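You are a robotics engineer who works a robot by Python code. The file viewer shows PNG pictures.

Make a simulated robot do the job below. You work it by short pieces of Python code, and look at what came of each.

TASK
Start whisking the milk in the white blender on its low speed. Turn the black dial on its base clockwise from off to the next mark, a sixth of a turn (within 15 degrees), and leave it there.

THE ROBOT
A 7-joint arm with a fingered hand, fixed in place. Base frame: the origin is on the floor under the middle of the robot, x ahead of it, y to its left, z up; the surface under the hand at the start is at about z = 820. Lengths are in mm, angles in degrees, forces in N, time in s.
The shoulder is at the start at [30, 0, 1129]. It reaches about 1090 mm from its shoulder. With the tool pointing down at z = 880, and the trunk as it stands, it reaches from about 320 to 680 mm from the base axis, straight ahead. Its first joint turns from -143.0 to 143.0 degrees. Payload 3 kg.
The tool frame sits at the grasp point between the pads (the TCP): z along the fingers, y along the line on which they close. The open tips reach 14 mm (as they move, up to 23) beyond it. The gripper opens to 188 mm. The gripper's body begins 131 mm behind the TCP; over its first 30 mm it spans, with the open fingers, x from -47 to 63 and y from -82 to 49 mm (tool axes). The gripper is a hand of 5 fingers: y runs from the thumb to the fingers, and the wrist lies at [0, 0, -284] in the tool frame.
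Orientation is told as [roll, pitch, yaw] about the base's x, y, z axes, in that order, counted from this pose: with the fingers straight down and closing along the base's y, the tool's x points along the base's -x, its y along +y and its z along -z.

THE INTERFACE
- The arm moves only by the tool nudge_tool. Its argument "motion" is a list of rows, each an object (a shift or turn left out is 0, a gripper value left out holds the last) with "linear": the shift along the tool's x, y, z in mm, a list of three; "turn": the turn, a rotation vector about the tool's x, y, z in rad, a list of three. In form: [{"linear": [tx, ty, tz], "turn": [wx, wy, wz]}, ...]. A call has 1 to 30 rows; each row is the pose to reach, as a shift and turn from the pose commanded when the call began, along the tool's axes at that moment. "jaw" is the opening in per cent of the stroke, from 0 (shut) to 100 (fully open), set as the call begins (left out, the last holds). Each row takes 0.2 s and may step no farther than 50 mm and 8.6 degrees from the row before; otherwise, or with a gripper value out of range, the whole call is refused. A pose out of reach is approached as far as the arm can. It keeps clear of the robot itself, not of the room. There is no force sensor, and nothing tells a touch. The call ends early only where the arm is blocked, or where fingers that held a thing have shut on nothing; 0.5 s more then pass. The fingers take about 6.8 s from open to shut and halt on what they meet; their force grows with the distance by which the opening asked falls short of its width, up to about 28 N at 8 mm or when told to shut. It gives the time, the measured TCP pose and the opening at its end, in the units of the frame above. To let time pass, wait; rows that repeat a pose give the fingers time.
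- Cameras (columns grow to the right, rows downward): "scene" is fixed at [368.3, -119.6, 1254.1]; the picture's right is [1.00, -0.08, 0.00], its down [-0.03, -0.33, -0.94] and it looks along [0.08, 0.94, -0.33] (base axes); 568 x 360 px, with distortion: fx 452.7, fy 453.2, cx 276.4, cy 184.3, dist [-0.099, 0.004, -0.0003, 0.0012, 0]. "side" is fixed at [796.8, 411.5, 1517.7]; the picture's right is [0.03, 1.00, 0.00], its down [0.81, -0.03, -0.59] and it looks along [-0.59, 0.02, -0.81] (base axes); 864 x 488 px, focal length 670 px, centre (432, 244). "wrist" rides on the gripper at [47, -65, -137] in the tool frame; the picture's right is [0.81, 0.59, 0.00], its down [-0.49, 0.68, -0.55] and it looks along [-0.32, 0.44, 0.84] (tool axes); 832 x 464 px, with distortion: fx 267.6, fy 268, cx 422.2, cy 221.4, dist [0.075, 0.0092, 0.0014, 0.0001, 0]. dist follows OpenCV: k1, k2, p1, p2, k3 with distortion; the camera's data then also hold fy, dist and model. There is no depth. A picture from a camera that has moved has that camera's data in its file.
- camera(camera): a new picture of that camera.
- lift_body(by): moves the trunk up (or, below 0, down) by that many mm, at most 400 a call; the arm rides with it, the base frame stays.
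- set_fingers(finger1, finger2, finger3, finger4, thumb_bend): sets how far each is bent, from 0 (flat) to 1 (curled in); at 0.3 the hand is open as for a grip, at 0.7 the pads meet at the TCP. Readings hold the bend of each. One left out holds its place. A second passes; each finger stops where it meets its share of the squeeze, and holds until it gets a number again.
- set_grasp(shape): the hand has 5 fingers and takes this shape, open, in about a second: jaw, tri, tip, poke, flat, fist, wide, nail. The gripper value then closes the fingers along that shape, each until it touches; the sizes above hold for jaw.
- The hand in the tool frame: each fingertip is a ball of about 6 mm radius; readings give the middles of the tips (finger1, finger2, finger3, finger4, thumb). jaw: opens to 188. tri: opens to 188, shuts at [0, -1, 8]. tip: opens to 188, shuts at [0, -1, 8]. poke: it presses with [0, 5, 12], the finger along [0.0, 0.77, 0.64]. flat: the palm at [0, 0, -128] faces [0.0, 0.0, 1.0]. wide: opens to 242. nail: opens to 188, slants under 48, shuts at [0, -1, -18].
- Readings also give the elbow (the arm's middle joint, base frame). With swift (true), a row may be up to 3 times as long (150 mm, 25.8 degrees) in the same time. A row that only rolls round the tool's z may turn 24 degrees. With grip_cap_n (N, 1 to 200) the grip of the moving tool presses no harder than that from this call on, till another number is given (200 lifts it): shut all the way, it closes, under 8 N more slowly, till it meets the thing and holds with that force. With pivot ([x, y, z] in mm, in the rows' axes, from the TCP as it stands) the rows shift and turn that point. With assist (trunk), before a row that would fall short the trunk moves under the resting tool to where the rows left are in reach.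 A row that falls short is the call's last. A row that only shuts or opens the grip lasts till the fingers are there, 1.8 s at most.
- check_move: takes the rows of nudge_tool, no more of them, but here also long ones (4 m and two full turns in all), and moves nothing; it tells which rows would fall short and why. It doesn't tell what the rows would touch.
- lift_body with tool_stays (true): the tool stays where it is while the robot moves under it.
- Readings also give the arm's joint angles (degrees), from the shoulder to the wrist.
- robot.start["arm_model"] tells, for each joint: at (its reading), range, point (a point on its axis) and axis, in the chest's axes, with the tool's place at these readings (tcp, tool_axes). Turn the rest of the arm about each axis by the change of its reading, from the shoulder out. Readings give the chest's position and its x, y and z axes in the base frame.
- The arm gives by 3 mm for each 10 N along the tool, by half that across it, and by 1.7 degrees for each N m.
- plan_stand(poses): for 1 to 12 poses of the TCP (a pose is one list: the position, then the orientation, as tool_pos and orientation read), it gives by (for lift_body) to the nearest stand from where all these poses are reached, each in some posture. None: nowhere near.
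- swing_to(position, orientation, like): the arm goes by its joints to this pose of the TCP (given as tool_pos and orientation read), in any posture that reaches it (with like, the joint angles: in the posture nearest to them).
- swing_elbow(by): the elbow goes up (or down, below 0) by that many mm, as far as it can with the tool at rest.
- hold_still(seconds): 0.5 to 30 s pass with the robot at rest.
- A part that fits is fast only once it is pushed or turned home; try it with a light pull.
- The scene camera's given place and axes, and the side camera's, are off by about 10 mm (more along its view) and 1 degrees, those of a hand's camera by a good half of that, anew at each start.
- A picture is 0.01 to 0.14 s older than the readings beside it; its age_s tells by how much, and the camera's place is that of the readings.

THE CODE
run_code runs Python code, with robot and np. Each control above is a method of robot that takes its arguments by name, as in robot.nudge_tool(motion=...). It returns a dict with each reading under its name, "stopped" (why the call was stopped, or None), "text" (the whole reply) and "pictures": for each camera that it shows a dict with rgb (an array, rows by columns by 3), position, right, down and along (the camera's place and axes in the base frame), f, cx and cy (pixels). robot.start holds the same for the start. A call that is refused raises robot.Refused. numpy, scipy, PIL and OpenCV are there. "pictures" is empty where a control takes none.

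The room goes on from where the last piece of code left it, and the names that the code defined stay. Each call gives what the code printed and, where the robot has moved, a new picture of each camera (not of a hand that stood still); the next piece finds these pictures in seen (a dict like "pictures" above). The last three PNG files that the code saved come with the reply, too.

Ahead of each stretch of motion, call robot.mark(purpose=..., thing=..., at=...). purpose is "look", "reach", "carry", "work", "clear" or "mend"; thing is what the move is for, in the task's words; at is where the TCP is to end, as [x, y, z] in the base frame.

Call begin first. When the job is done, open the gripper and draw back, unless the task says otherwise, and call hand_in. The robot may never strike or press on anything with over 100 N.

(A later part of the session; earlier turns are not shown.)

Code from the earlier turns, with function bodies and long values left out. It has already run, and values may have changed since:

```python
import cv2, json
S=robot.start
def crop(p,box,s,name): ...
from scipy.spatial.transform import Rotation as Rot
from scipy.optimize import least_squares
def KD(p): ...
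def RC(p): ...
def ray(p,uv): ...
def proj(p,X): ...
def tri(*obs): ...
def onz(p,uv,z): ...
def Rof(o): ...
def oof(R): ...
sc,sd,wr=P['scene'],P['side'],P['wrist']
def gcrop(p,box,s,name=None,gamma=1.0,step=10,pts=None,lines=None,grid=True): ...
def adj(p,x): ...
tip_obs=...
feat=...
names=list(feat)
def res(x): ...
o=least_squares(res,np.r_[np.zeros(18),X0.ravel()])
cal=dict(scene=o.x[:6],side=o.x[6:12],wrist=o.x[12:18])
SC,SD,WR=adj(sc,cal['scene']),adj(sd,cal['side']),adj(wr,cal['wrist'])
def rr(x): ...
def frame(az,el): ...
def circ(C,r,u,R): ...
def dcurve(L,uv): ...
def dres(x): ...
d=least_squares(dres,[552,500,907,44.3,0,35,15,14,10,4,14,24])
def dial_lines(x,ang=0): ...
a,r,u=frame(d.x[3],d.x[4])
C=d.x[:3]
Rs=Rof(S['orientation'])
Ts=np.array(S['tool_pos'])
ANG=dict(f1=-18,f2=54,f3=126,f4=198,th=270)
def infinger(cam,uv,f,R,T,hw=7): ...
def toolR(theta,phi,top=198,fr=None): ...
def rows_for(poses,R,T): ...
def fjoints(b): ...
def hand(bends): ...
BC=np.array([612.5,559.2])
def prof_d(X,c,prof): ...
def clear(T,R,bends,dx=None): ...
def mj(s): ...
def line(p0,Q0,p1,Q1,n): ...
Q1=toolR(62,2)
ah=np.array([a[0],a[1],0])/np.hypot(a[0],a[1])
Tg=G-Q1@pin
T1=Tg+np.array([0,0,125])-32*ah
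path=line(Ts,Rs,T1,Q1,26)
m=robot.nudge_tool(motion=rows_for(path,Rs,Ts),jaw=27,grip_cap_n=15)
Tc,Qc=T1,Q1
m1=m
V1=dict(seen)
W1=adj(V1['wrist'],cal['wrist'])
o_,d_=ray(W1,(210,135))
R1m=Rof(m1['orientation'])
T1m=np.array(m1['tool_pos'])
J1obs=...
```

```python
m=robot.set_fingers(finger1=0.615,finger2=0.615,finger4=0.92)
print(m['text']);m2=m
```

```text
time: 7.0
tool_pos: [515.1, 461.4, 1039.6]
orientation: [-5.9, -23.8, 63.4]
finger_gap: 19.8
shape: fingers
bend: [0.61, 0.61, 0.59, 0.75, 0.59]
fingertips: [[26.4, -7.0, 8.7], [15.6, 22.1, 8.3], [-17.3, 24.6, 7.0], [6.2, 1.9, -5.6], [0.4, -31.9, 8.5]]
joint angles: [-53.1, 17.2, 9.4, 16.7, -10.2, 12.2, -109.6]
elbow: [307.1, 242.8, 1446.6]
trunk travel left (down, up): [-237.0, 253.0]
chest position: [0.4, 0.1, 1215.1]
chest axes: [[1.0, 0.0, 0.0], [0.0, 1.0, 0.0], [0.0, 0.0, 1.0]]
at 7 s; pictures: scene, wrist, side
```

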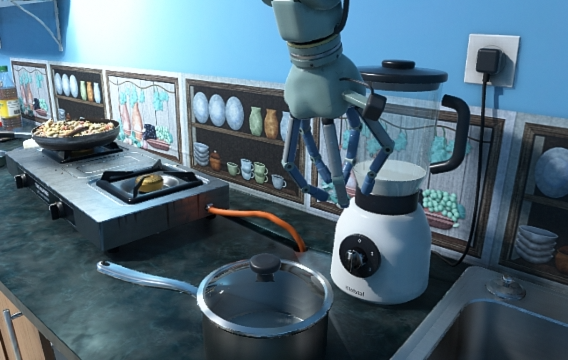

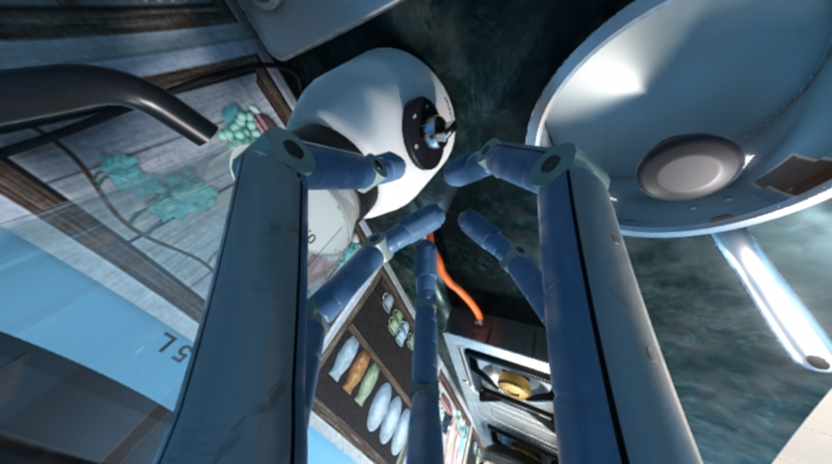

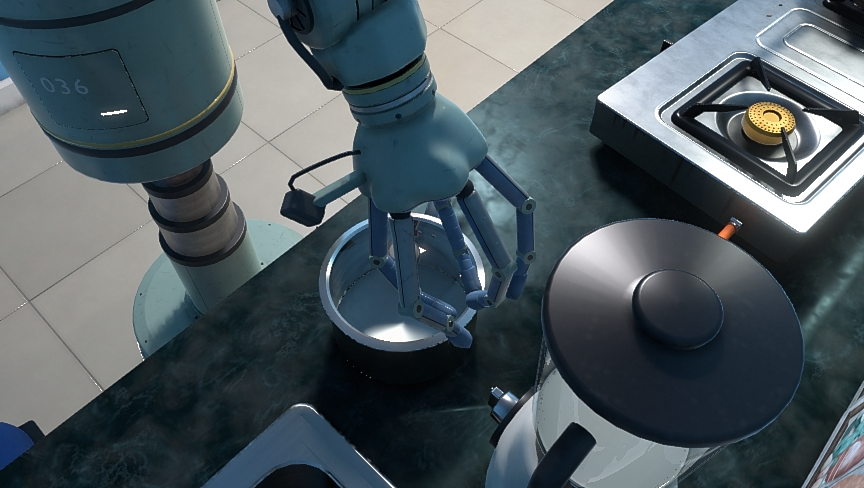

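```python
import time
time.sleep(1.5)
def snap():
    V={}
    for c in('scene','side','wrist'):
        k=robot.camera(camera=c);V[c]=k['pictures'][c]
    return V,k
V2,k=snap();print(k['text'])
gcrop(V2['side'],(350,140,560,360),5,'a.png',0.6,10)
gcrop(V2['wrist'],(260,80,620,400),3,'b.png',0.6,20)
gcrop(V2['scene'],(270,90,410,220),7,'c.png',0.6,10)
```

```text
taken
at 7 s; pictures: a.png, b.png, c.png
```

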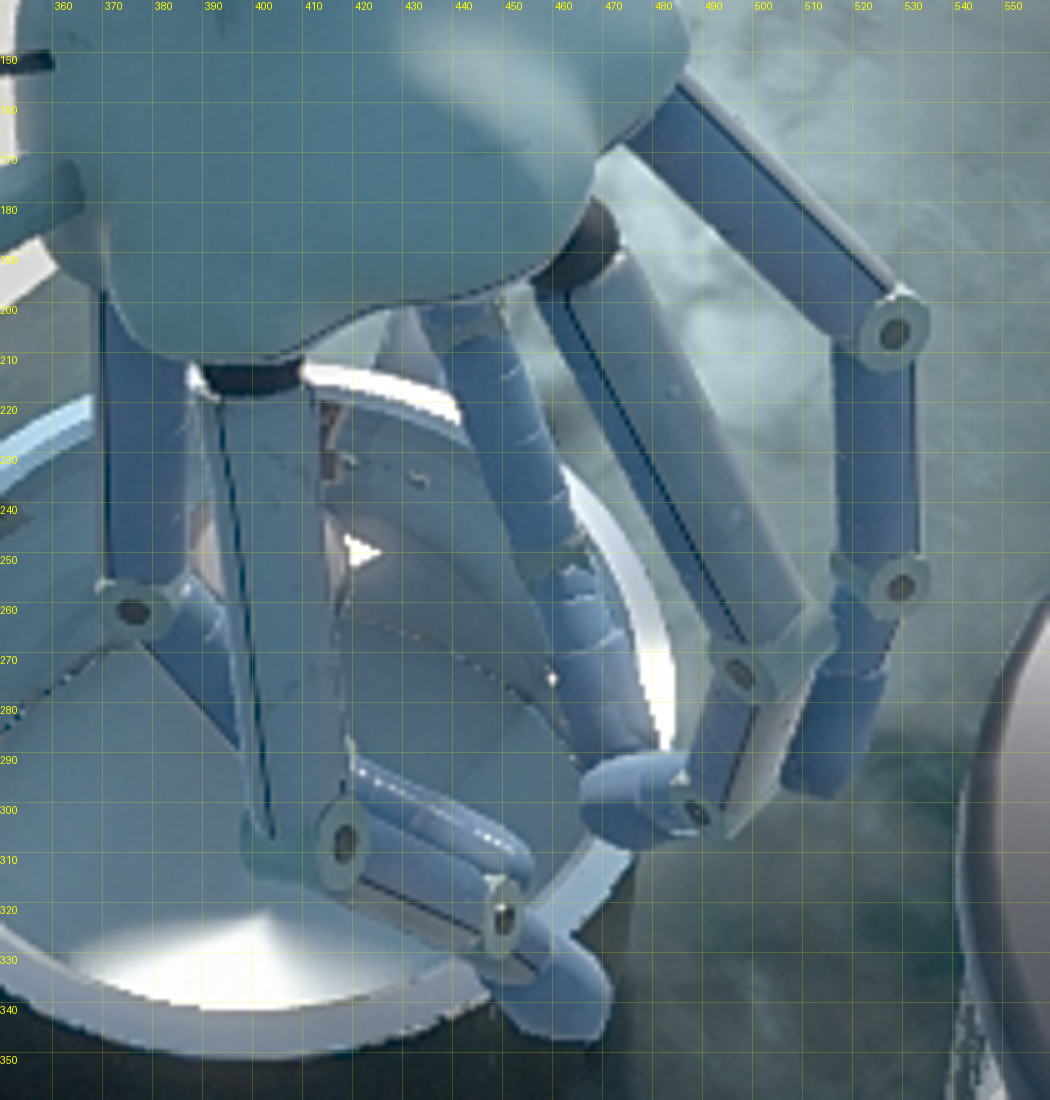

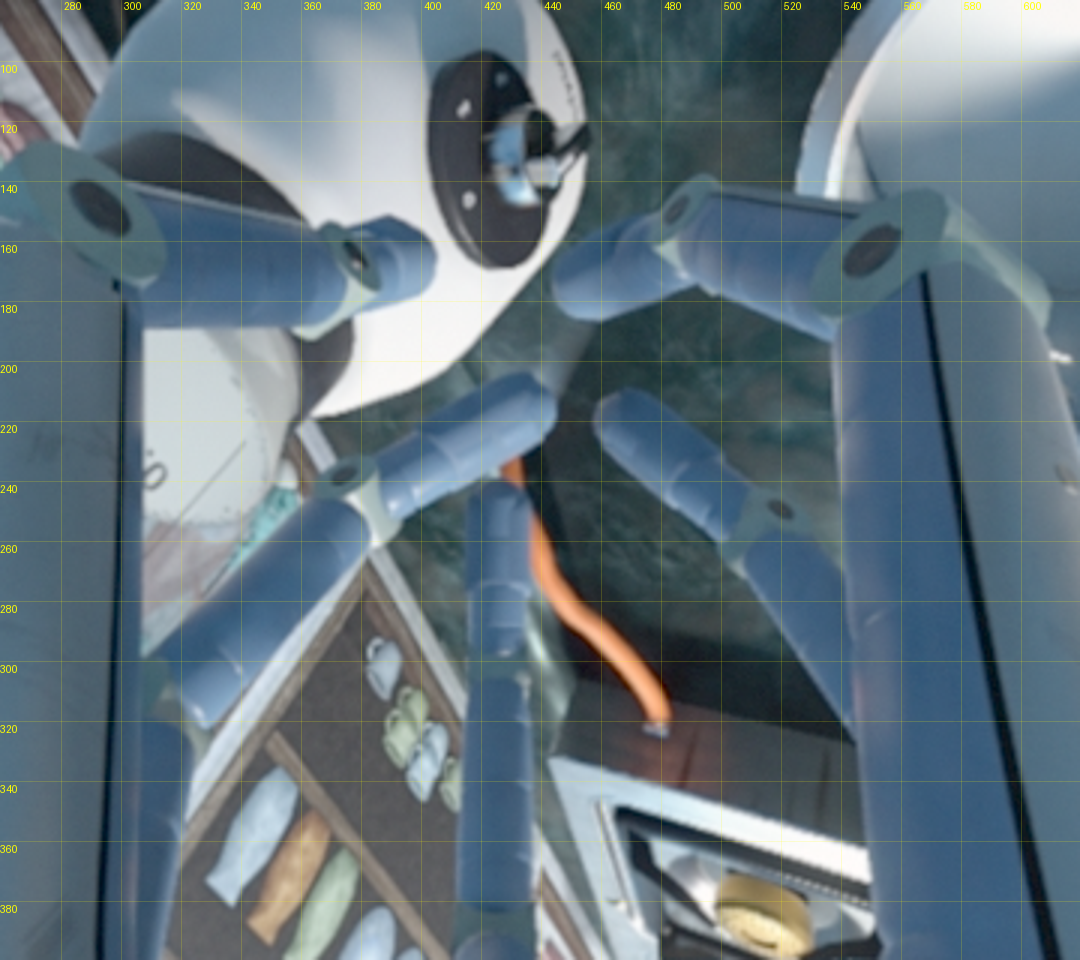

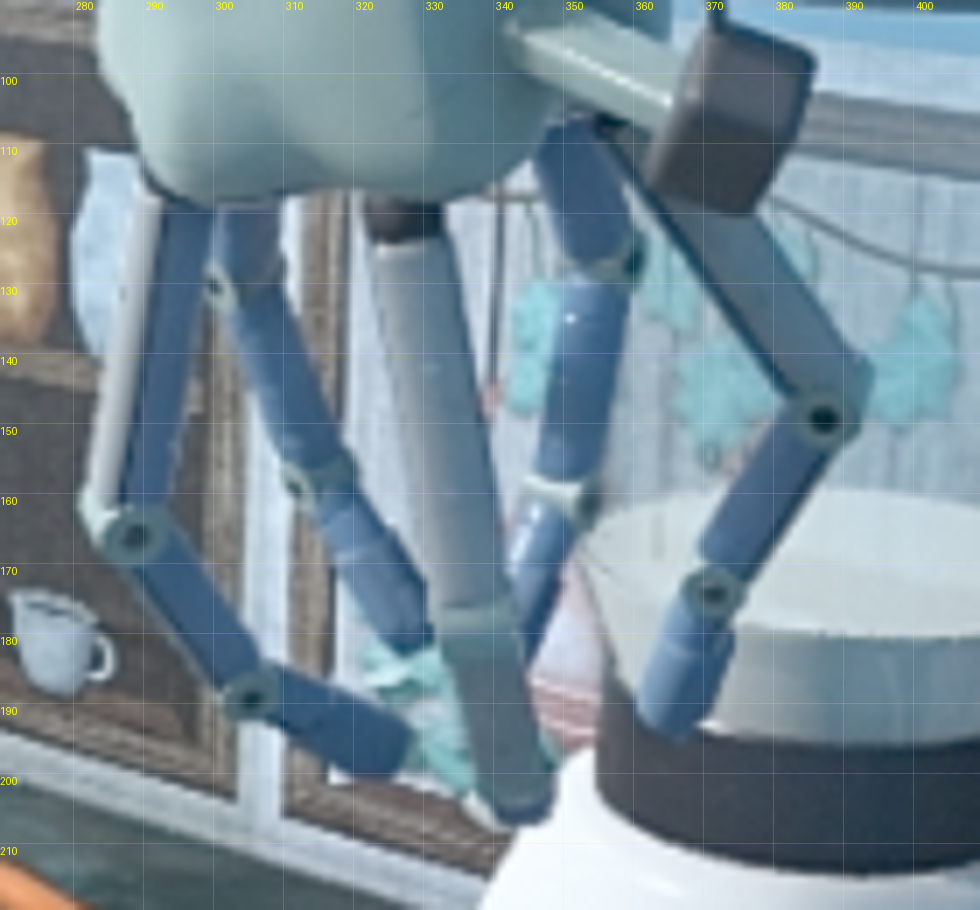

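```python
# joint fit: cameras, finger joints, dial
poses={0:(Ts,Rs),1:(T1m,R1m),2:(np.array(m2['tool_pos']),Rof(m2['orientation']))}
wpics={0:wr,1:V1['wrist'],2:V2['wrist']}
hubs=[] # pose, cam, finger, joint key, uv
def H(pi,c,f,key,L):
    for j,uv in enumerate(L):
        if uv: hubs.append((pi,c,f,(key,j),uv))
H(0,'sd','th','o',[(441,40),(424,79)]);H(0,'sd','f3','o',[(602.5,68.5),(607.5,113.5)]);H(0,'sc','f1','o',[(112.3,114.3),(104,149)]);H(0,'sc','f4','o',[(224,113.2),(235.5,146.7)]);H(0,'wr','f1','o',[(628,119),(589,46.5)]);H(0,'wr','th','o',[(240,118),(272,43)])
H(1,'sd','th','t59',[(419,308.2),(451,322.7)]);H(1,'sd','f3','f59',[(529,206.3),(530,257)]);H(1,'sd','f4','f59',[(510.6,275.6),(515,315)]);H(1,'sd','f1','f59',[(374,261.5)]);H(1,'sc','th','t59',[(387,149.3),(371.5,174.3)]);H(1,'sc','f2','f59',[(287.3,166),(303.3,189.5)]);H(1,'sc','f3','f59',[(300.5,130.3),(312.2,159.3)]);H(1,'wr','f1','f59',[(557.7,158.7),(490.5,144.3)]);H(1,'wr','th','t59',[(293,149),(378,165)]);H(1,'wr','f2','f59',[None,(524.7,251)]);H(1,'wr','f4','f59',[None,(329,249.5)])
H(2,'sd','f4','c92',[(497.3,274),(488.7,302)]);H(2,'wr','f4','c92',[None,(374,237.5)]);H(2,'sd','f1','f61',[(376.2,261.8)]);H(2,'sc','f2','f61',[(288.7,166),(305.3,189.3)]);H(2,'wr','f1','f61',[(550,163.3),(485,149.5)]);H(2,'wr','f2','f61',[None,(520,249.3)])
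known=[(0,c,np.array(S['fingertips'][i]),uv) for c in tip_obs for i,uv in enumerate(tip_obs[c]) if uv]
wdial={1:dict(marks=[(416,145.8),(414.5,115.3),(427,105.3)],plate=[(421,96),(430,100),(436,108),(443,147),(440,158),(435,166),(427,169)],
   bar=[((1,1,0),(435,132.5)),((1,-1,0),(437,141)),((1,1,1),(444.5,131.5)),((1,-1,1),(446.3,140.5)),((-1,1,1),(455.3,120)),((-1,-1,1),(457,128))])}
def dres2(x,SCx,SDx):
    global SC,SD
    s=SC,SD;SC,SD=SCx,SDx
    e=dres(x);SC,SD=s;return e[:-1]
def runBA():
    global cal,SC,SD,DX,JJ,BC,PK,xBA
    keys=sorted({h[3] for h in hubs});nP=len(poses);nF=len(names)
    def unpack(x):
        i=18;F=x[i:i+3*nF].reshape(-1,3);i+=3*nF;D=x[i:i+12];i+=12;hw=x[i:i+2];i+=2;Jx=x[i:i+2*len(keys)].reshape(-1,2);i+=2*len(keys);return F,D,hw,dict(zip(keys,Jx)),x[i:].reshape(-1,6)
    def res(x):
        F,D,hw,Jx,dp=unpack(x)
        c_={'sc':adj(sc,x[:6]),'sd':adj(sd,x[6:12])};PP={};WW={}
        for i,(T,R) in poses.items():
            dR=Rot.from_rotvec(np.radians(dp[i,3:])).as_matrix();PP[i]=(T+dp[i,:3],dR@R)
            w=dict(wr);w['position']=PP[i][0]+PP[i][1]@wpos;w['right'],w['down'],w['along']=wrot@PP[i][1].T;WW[i]=adj(w,x[12:18])
        cam=lambda i,c:WW[i] if c=='wr' else c_[c]
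        e=[x[0:6]/[6,6,10,.6,.6,.6],x[6:12]/[6,6,10,.6,.6,.6],x[12:18]/[3.5,3.5,6,.4,.4,.4],(dp/[.4,.4,.4,.1,.1,.1]).ravel(),(hw-7.5)/1.5]
        for i,c,t,uv in known: e.append((proj(cam(i,c),PP[i][0]+PP[i][1]@t)[0]-uv)/(2.5 if c=='wr' else 1.5))
        for n,X in zip(names,F):
            for c,uv in feat[n].items(): e.append((proj(cam(0,c),X)[0]-uv)/1.0)
            if n=='hosein': e.append([(X[2]-822)/5])
        for i,c,f,key,uv in hubs:
            T,R=PP[i];t=np.radians(ANG[f]);ee=np.array([np.cos(t),np.sin(t),0]);n=np.array([-np.sin(t),np.cos(t),0]);cm=cam(i,c)
            X=T+R@(ee*Jx[key][0]+[0,0,Jx[key][1]]+n*hw[key[1]]*np.sign((cm['position']-T)@R@n))
            e.append((proj(cm,X)[0]-uv)/(1.2 if c=='wr' else .5))
        e.append(dres2(D,c_['sc'],c_['sd']))
        Cc=D[:3];a,r,u=frame(D[3],D[4]);Rp,Rk,hk,hb,wb,Lb,Rm=D[5:]
        e.append([((F[names.index('lid')]-Cc)@r)/1.5])
        for i,w in wdial.items():
            for k_,uv in enumerate(w['marks']):
                if uv: t=np.radians(60*k_);e.append((proj(WW[i],Cc+Rm*(np.sin(t)*r+np.cos(t)*u))[0]-uv)/.6)
            L=proj(WW[i],circ(Cc,r,u,Rp));e.append([dcurve(L,np.array(p))/.7 for p in w['plate']])
            if 'face' in w: L=proj(WW[i],circ(Cc-a*hk,r,u,Rk));e.append([dcurve(L,np.array(p))/.8 for p in w['face']])
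            for (i1,j1,k1),uv in w['bar']: e.append((proj(WW[i],Cc-a*(hk+hb*k1)+u*Lb*i1+r*wb*j1)[0]-uv)/1.)
        return np.concatenate([np.ravel(v) for v in e])
    x0=np.r_[o.x,d.x,7.5,7,np.ravel([(66,-67) if k_[1]==0 else (50,-24) for k_ in keys]),np.zeros(6*nP)]
    s=least_squares(res,x0,loss='soft_l1',f_scale=1.5,max_nfev=25,ftol=1e-4);xBA=s.x
    F,DX,hw,JJ,dp=unpack(s.x);cal=dict(scene=s.x[:6],side=s.x[6:12],wrist=s.x[12:18]);SC,SD=adj(sc,cal['scene']),adj(sd,cal['side'])
    sg=np.sqrt(np.diag(np.linalg.inv(s.jac.T@s.jac)))
    print('cost',s.cost,len(s.fun),len(s.x));print(s.x[:18].reshape(3,6));print('dial',DX,unpack(sg)[1]);print(hw,JJ);print(dp)
    BC=F[names.index('lid')][:2];PK=F[names.index('pknob')];print(BC,PK)
wpos=np.mean([poses[i][1].T@(wpics[i]['position']-poses[i][0]) for i in poses],0)
wrot=Rot.from_matrix([RC(wpics[i])@poses[i][1] for i in poses]).mean().as_matrix()
print([poses[i][1].T@(wpics[i]['position']-poses[i][0]) for i in poses])
runBA()
q=least_squares(rr,[400,395,925,88]);print('rim',q.x)
```

```text
[array([  45.6 ,  -65.16, -135.41]), array([  44.75,  -64.89, -135.76]), array([  44.63,  -64.85, -135.82])]
cost 44.980225548167795 264 97
[[ 3.78  3.88 10.66  0.35 -0.52  0.25]
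 [ 0.84  4.65 -3.65 -0.24 -0.42 -0.19]
 [ 0.12 -2.92 -1.91  0.    0.19  0.54]]
dial [556.12 501.26 906.3   44.35   3.09  35.    15.03  16.68  10.08   4.2   14.56  26.91] [0.73 0.8  1.18 0.42 0.51 0.31 0.44 0.43 0.49 0.27 0.53 0.38]
[6.95 6.3 ] {('c92', 0): array([ 54.8 , -64.51]), ('c92', 1): array([ 27.7 , -21.88]), ('f59', 0): array([ 66.09, -66.61]), ('f59', 1): array([ 54.27, -20.49]), ('f61', 0): array([ 63.89, -65.97]), ('f61', 1): array([ 51.24, -20.47]), ('o', 0): array([ 79.63, -73.64]), ('o', 1): array([ 95.25, -28.16]), ('t59', 0): array([ 68.96, -67.8 ]), ('t59', 1): array([ 44.74, -26.48])}
[[ 0.86 -0.43 -0.38  0.    0.08  0.03]
 [-0.54  1.33  0.23 -0.   -0.03 -0.02]
 [-0.61  1.08  0.02  0.01  0.02 -0.07]]
[614.59 559.4 ] [403.18 397.72 965.29]
rim [403.08 397.7  917.38  90.2 ]
at 7 s; pictures: none, as the robot has not moved
```

```python
PC=np.array([403.1,397.7]);B0=(35.2,-136.2)
PAN=[(-50,820),(86,820),(86,912),(90,914),(90,920),(82,923),(50,935),(14,940),(14,950),(21,954),(21,963),(14,967),(-50,967)]
def FJ(b):
    s=(b-.592)/.021;return [B0,np.array([66.1,-66.6])+s*np.array([-2.2,.65]),np.array([54.3,-20.5])+s*np.array([-3.6,.5]),(31.2-4.6*s,8)]
def TJ(b):
    s=(b-.592)/.021;return [B0,np.array([69,-67.8])+s*np.array([-2.0,.7]),np.array([44.7,-26.5])+s*np.array([-3.8,.2]),(31.6-4.6*s,8)]
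CUR=[B0,(54,-64.3),(24.5,-23),(-11,-11)]
HO=[FJ(.635),FJ(.635),FJ(.592),CUR,TJ(.592)];HC=[FJ(.635),FJ(.635),FJ(.635),CUR,TJ(.635)]
def knobclear(T,R,bends,ang=0):
    a,r,u=frame(DX[3],DX[4]);Rp,Rk,hk,hb,wb,Lb,Rm=DX[5:];Q=Rot.from_rotvec(a*np.radians(ang));r,u=Q.apply(r),Q.apply(u);out={}
    for n,Hh in hand(bends).items():
        if n in('palm','cam'):continue
        L=(Hh[:,:3]@R.T+T-DX[:3])@np.array([a,r,u]).T
        dc=np.hypot(np.maximum(np.hypot(L[:,1],L[:,2])-Rk,0),np.maximum(-L[:,0]-hk,0))
        db=np.linalg.norm(np.maximum(np.c_[-L[:,0]-hk-hb,abs(L[:,1])-wb,abs(L[:,2])-Lb],0),axis=1)
        out[n]=(round(float(dc.min()-6),1),round(float(db.min()-6),1))
    return out
pin=np.array([6.7*np.cos(np.radians(198)),6.7*np.sin(np.radians(198)),8])
def grasp(theta,phi,da,du):
    fr=frame(DX[3],DX[4]);a,r,u=fr;Q=toolR(theta,phi,fr=fr)
    return DX[:3]+a*da+Rot.from_rotvec(a*np.radians(phi)).apply(u)*du-Q@pin,Q
for dz in(0,-35,-70,-80): print(dz,clear(Tc+[0,0,dz],Qc,HO,DX))
for thh in(58,62,65):
  for p0 in(2,6):
    T,Q=grasp(thh,p0,-12.5,4);print(thh,p0,'open',clear(T,Q,HO,DX),knobclear(T,Q,HO))
    for f in(30,62):
        T,Q=grasp(thh,p0+f,-12.5,4);print('    ',f,clear(T,Q,HC,DX))
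```

```text
0 {'pan': (92.8, 'f2'), 'bl': (38.8, 'f4'), 'plate': (100.9, 'th'), 'top': (198.0, 'f1')}
-35 {'pan': (68.0, 'f2'), 'bl': (42.1, 'f4'), 'plate': (71.6, 'th'), 'top': (163.0, 'f1')}
-70 {'pan': (36.0, 'f2'), 'bl': (45.5, 'f4'), 'plate': (48.4, 'th'), 'top': (128.0, 'f1')}
-80 {'pan': (27.1, 'f2'), 'bl': (47.2, 'f4'), 'plate': (44.0, 'th'), 'top': (118.0, 'f1')}
58 2 open {'pan': (7.6, 'f2'), 'bl': (10.6, 'f4'), 'plate': (3.4, 'th'), 'top': (72.3, 'f1')} {'f1': (10.5, 4.4), 'f2': (10.5, 4.9), 'f3': (9.2, 19.3), 'f4': (7.5, -0.1), 'th': (9.5, 20.0)}
     30 {'pan': (17.8, 'f2'), 'bl': (11.2, 'f3'), 'plate': (5.9, 'th'), 'top': (67.3, 'f1')}
     62 {'pan': (20.3, 'f1'), 'bl': (9.6, 'th'), 'plate': (5.9, 'th'), 'top': (48.2, 'cam')}
58 6 open {'pan': (9.1, 'f2'), 'bl': (10.7, 'f4'), 'plate': (3.4, 'th'), 'top': (71.4, 'f1')} {'f1': (10.5, 3.9), 'f2': (10.5, 5.4), 'f3': (9.2, 18.7), 'f4': (7.5, -0.1), 'th': (9.5, 20.3)}
     30 {'pan': (18.8, 'f1'), 'bl': (11.0, 'f3'), 'plate': (5.9, 'th'), 'top': (66.9, 'f1')}
     62 {'pan': (19.3, 'f1'), 'bl': (9.4, 'th'), 'plate': (5.9, 'th'), 'top': (38.3, 'cam')}
62 2 open {'pan': (11.8, 'f2'), 'bl': (7.8, 'f4'), 'plate': (3.3, 'th'), 'top': (73.8, 'f1')} {'f1': (11.3, 5.0), 'f2': (11.3, 5.4), 'f3': (9.1, 19.3), 'f4': (7.1, 0.3), 'th': (9.5, 20.0)}
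     30 {'pan': (21.1, 'f2'), 'bl': (10.6, 'f4'), 'plate': (4.3, 'f4'), 'top': (68.6, 'f1')}
     62 {'pan': (25.8, 'f1'), 'bl': (9.6, 'th'), 'plate': (4.3, 'f4'), 'top': (51.0, 'cam')}
62 6 open {'pan': (13.2, 'f2'), 'bl': (7.9, 'f4'), 'plate': (3.3, 'th'), 'top': (72.9, 'f1')} {'f1': (11.3, 4.6), 'f2': (11.3, 5.8), 'f3': (9.1, 18.7), 'f4': (7.1, 0.2), 'th': (9.5, 20.3)}
     30 {'pan': (22.0, 'f2'), 'bl': (11.0, 'f3'), 'plate': (4.3, 'f4'), 'top': (68.1, 'f1')}
     62 {'pan': (24.9, 'f1'), 'bl': (9.4, 'th'), 'plate': (4.3, 'f4'), 'top': (40.7, 'cam')}
65 2 open {'pan': (14.7, 'f2'), 'bl': (5.5, 'f4'), 'plate': (2.5, 'f4'), 'top': (75.0, 'f1')} {'f1': (11.9, 5.4), 'f2': (11.9, 5.8), 'f3': (9.1, 19.3), 'f4': (6.9, 0.2), 'th': (9.5, 20.0)}
     30 {'pan': (23.4, 'f2'), 'bl': (8.4, 'f4'), 'plate': (2.5, 'f4'), 'top': (69.6, 'f1')}
     62 {'pan': (29.1, 'f2'), 'bl': (9.6, 'th'), 'plate': (2.5, 'f4'), 'top': (52.9, 'cam')}
65 6 open {'pan': (16.1, 'f2'), 'bl': (5.6, 'f4'), 'plate': (2.5, 'f4'), 'top': (74.1, 'f1')} {'f1': (11.9, 5.1), 'f2': (11.9, 6.0), 'f3': (9.1, 18.8), 'f4': (6.9, 0.2), 'th': (9.5, 20.2)}
     30 {'pan': (24.3, 'f2'), 'bl': (9.2, 'f4'), 'plate': (2.5, 'f4'), 'top': (69.1, 'f1')}
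     62 {'pan': (28.8, 'f1'), 'bl': (9.4, 'th'), 'plate': (2.5, 'f4'), 'top': (42.3, 'cam')}
at 7 s; pictures: none, as the robot has not moved
```

```python
Tg,Qg=grasp(61,3,-12.5,4)
robot.mark(purpose="reach",thing="black dial on the blender's base",at=[float(v) for v in Tg])
m=robot.set_fingers(finger1=0.63,finger2=0.63,finger3=0.603,finger4=1.0,thumb_bend=0.603);print(m['text'])
m=robot.lift_body(by=-75);print(m['text']);m3=m;Tc=Tc+[0,0,-75]
```

```text
time: 8.3
tool_pos: [515.2, 461.5, 1039.6]
orientation: [-5.9, -23.8, 63.4]
finger_gap: 16.5
shape: fingers
bend: [0.63, 0.63, 0.6, 0.89, 0.6]
fingertips: [[21.8, -7.5, 8.3], [13.3, 18.2, 7.5], [-17.6, 23.4, 8.1], [35.5, 12.0, -33.4], [0.4, -29.3, 8.2]]
joint angles: [-53.1, 17.2, 9.4, 16.7, -10.2, 12.2, -109.6]
elbow: [307.1, 242.8, 1446.6]
trunk travel left (down, up): [-237.0, 253.0]
chest position: [0.4, 0.1, 1215.1]
chest axes: [[1.0, 0.0, 0.0], [0.0, 1.0, 0.0], [0.0, 0.0, 1.0]]
time: 10.6
tool_pos: [516.3, 461.7, 983.0]
orientation: [-5.9, -23.8, 63.4]
finger_gap: 16.5
shape: fingers
bend: [0.63, 0.63, 0.6, 0.99, 0.6]
fingertips: [[21.8, -7.5, 8.3], [13.3, 18.2, 7.5], [-17.6, 23.4, 8.1], [37.3, 11.9, -65.1], [0.4, -29.3, 8.2]]
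joint angles: [-59.2, 17.5, 14.6, 16.2, -17.4, 12.0, -108.4]
elbow: [311.1, 239.3, 1388.5]
out of reach, approached as far as the arm can: row 1
trunk travel left (down, up): [-194.0, 296.0]
chest position: [-0.3, -0.9, 1170.4]
chest axes: [[1.0, 0.0, 0.0], [0.0, 1.0, 0.0], [0.0, 0.0, 1.0]]
at 11 s; pictures: scene, wrist, side
```

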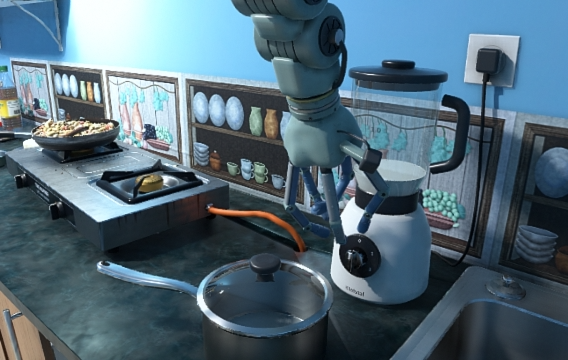

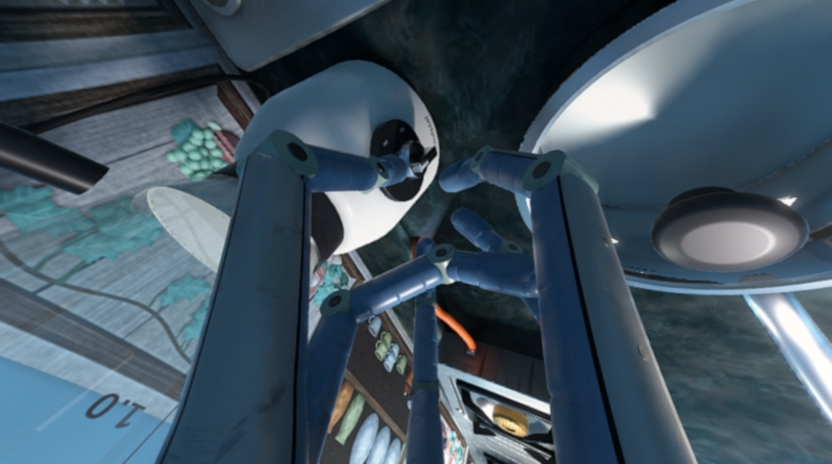

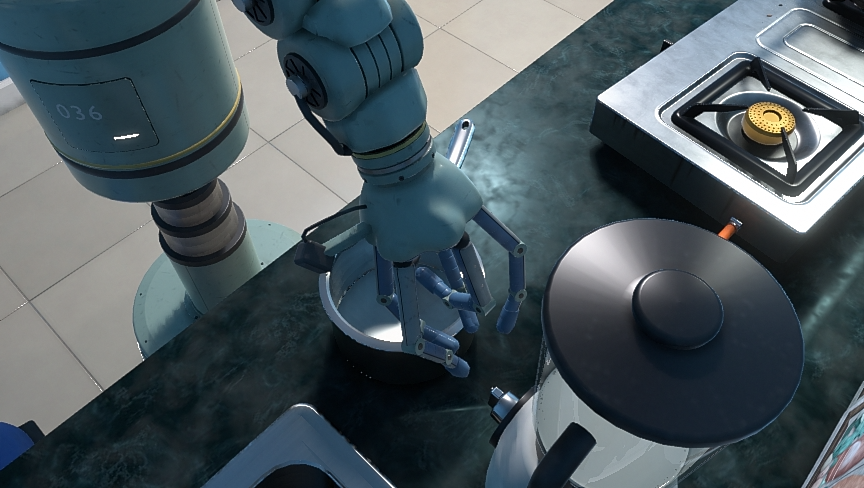

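```python
V3=dict(seen);poses[3]=(np.array(m3['tool_pos']),Rof(m3['orientation']));wpics[3]=V3['wrist']
def shift(A,B,box):
    g=lambda p:cv2.cvtColor(np.asarray(p['rgb']).astype(np.uint8),cv2.COLOR_RGB2GRAY)[box[1]:box[3],box[0]:box[2]].astype(np.float32)
    W=np.eye(2,3,dtype=np.float32);cc,W=cv2.findTransformECC(g(A),g(B),W,cv2.MOTION_TRANSLATION,(3,100,1e-5),None,3);return W[:,2],round(cc,2)
def moved(V):
    print('blender lid',shift(sd,V['side'],(600,250,810,400)),'blender base',shift(sc,V['scene'],(385,270,435,310)),'pan',shift(sc,V['scene'],(190,305,290,350)))
moved(V3)
W3=adj(V3['wrist'],cal['wrist']);T3,R3=poses[3]
print(R3.T@(wpics[3]['position']-T3))
print('f4',[infinger(W3,uv,'f4',R3,T3) for uv in[(335,302),(442,254)]])
gcrop(W3,(360,110,450,210),11,'a.png',0.55,5,lines=[proj(W3,L) for L in dial_lines(DX)])
gcrop(W3,(360,110,450,210),11,'b.png',0.55,5)
ps=[grasp(61,3+f,-11,1) for f in(0,10,20,30,40,50,55,60,65,70,75)]
print(robot.check_move(motion=rows_for(ps,R3,T3))['text'])
```

```text
blender lid (array([-0.05,  0.02], dtype=float32), 1.0) blender base (array([-0.03,  0.01], dtype=float32), 1.0) pan (array([0.04, 0.01], dtype=float32), 1.0)
[  47.52  -62.55 -134.37]
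f4 [array([ 32.31, -62.18]), array([-12.27, -49.01])]
would fall short: row 11 (row 11: joint 2 at its end (1 is at the shoulder); short by 3.0 mm and 8.0 degrees; the last pose is in reach with the trunk moved by -100.0 mm; with assist the robot looks for a place from which the rows are in reach)
fingertips at the last pose, as now bent (base frame): [[525.0, 483.0, 892.0], [523.0, 488.0, 918.0], [548.0, 499.0, 934.0], [522.0, 411.0, 918.0], [553.0, 488.0, 878.0]]
at 11 s; pictures: scene, wrist, side, a.png, b.png
```

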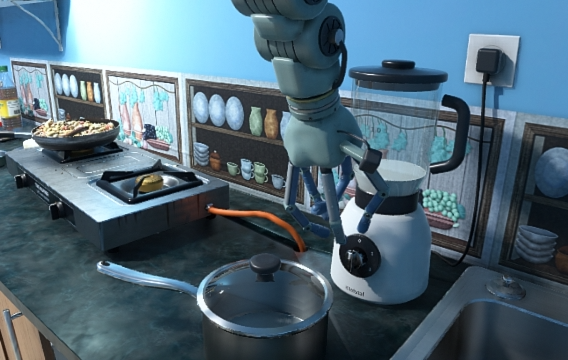

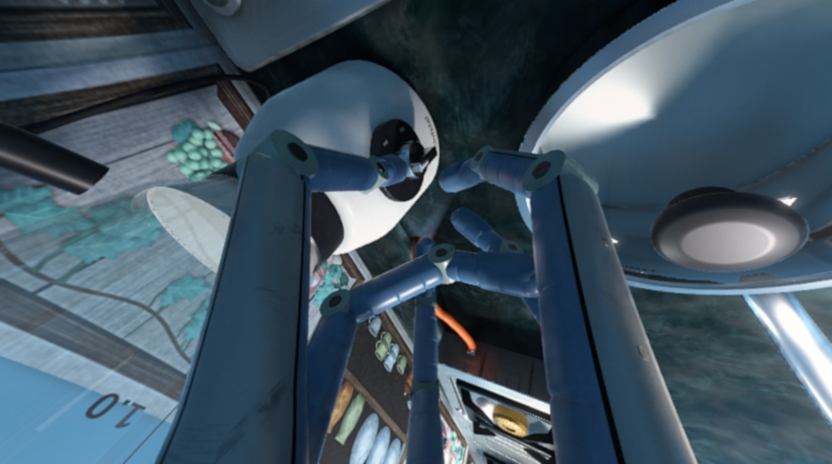

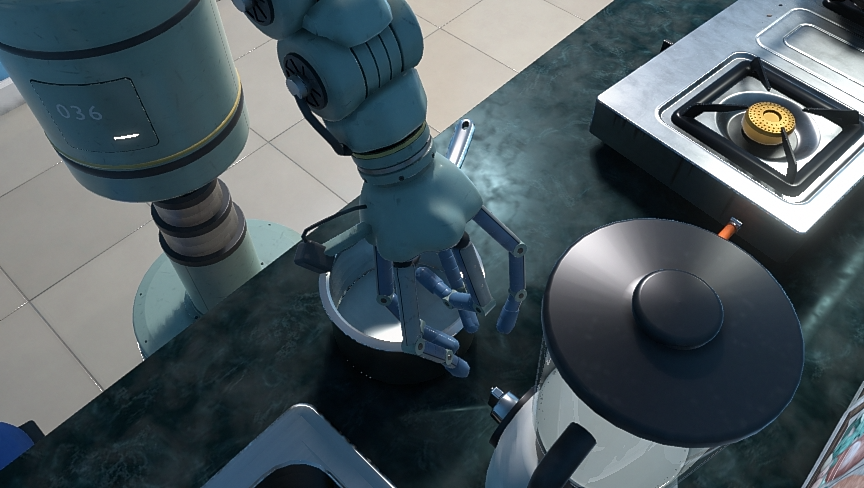

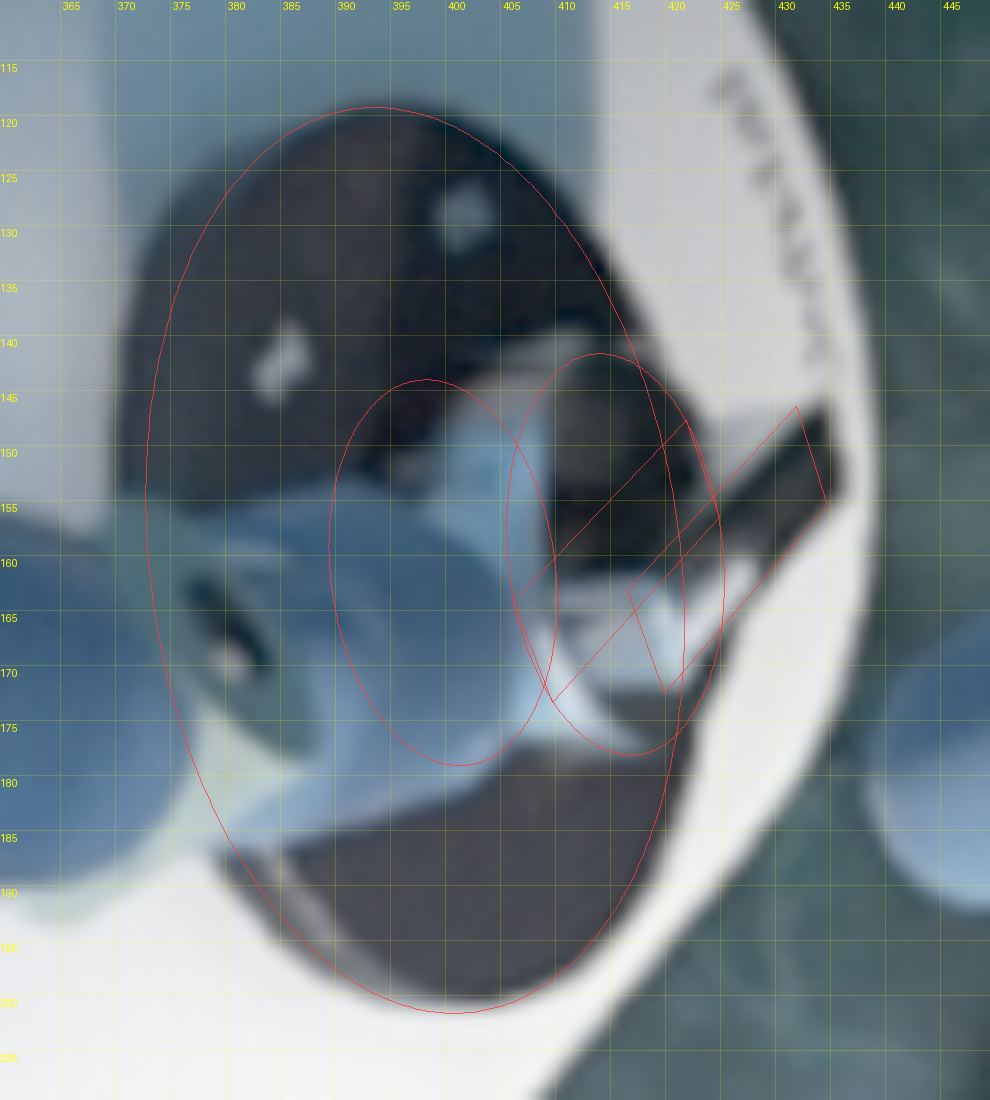

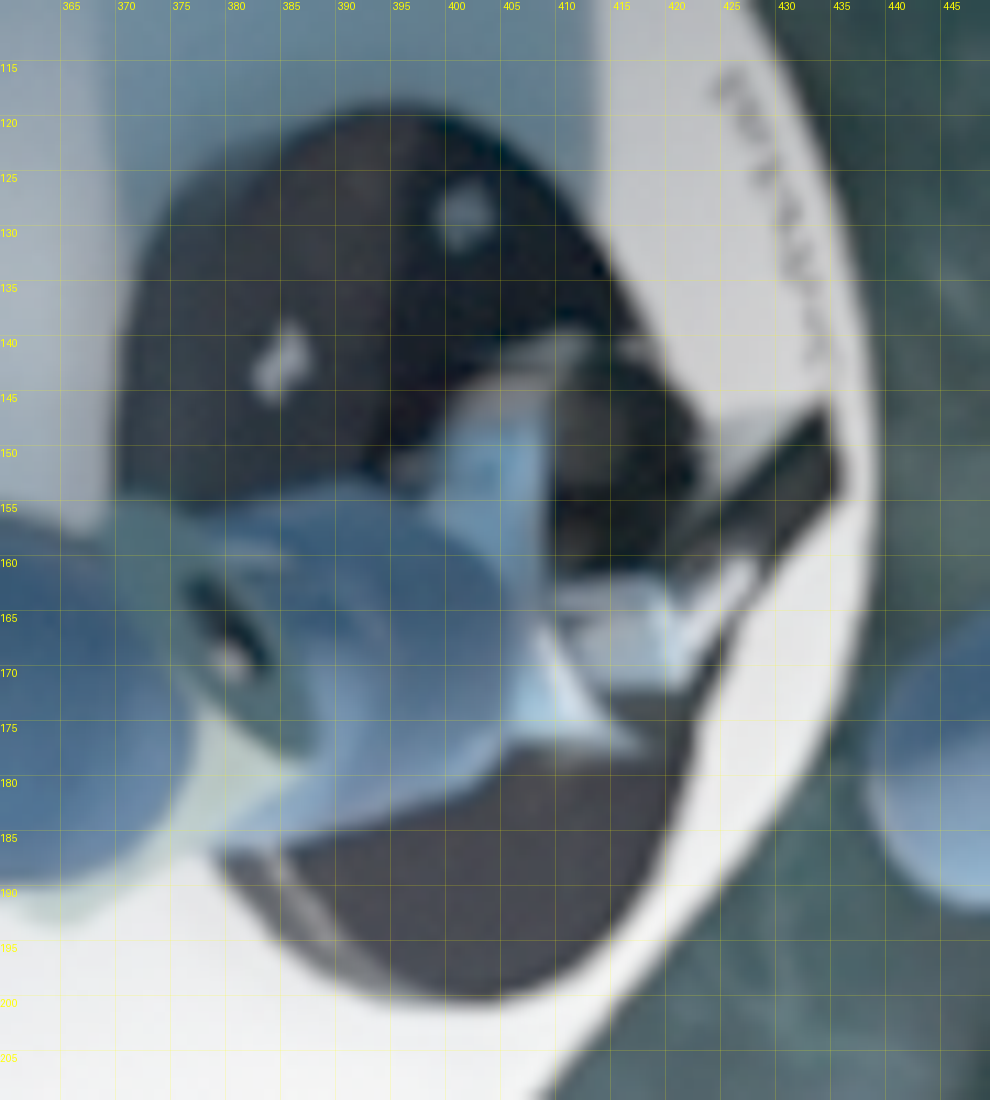

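```python
V3,k=snap();print({x:y for x,y in k.items() if x!='pictures'})
def pose_from_wrist(p):
    R=Rot.from_matrix(RC(p).T@wrot).as_matrix();return p['position']-R@wpos,R
for i in(0,1,2): T,R=pose_from_wrist(wpics[i]);print(i,T,oof(R),poses[i][0])
for p in(wpics[3],V3['wrist']): T,R=pose_from_wrist(p);print(T,oof(R))
gcrop(V3['side'],(360,220,560,450),5,'a.png',0.6,10)
gcrop(V3['wrist'],(360,110,450,210),11,'b.png',0.55,5)
gcrop(V3['scene'],(275,150,405,285),8,'c.png',0.6,10)
```

```text
{'stopped': None, 'text': 'taken', 'taken': ''}
0 [ 280.05  521.85 1061.42] [0.02 0.05 0.03] [ 280.8  522.2 1061.8]
1 [ 515.05  461.91 1040.18] [ -5.86 -23.84  63.4 ] [ 515.1  461.6 1039.9]
2 [ 515.05  461.76 1039.93] [ -5.85 -23.81  63.38] [ 515.1  461.4 1039.6]
[513.44 461.42 980.79] [ -5.82 -23.88  63.37]
[513.44 461.42 980.79] [ -5.82 -23.88  63.37]
at 11 s; pictures: a.png, b.png, c.png
```

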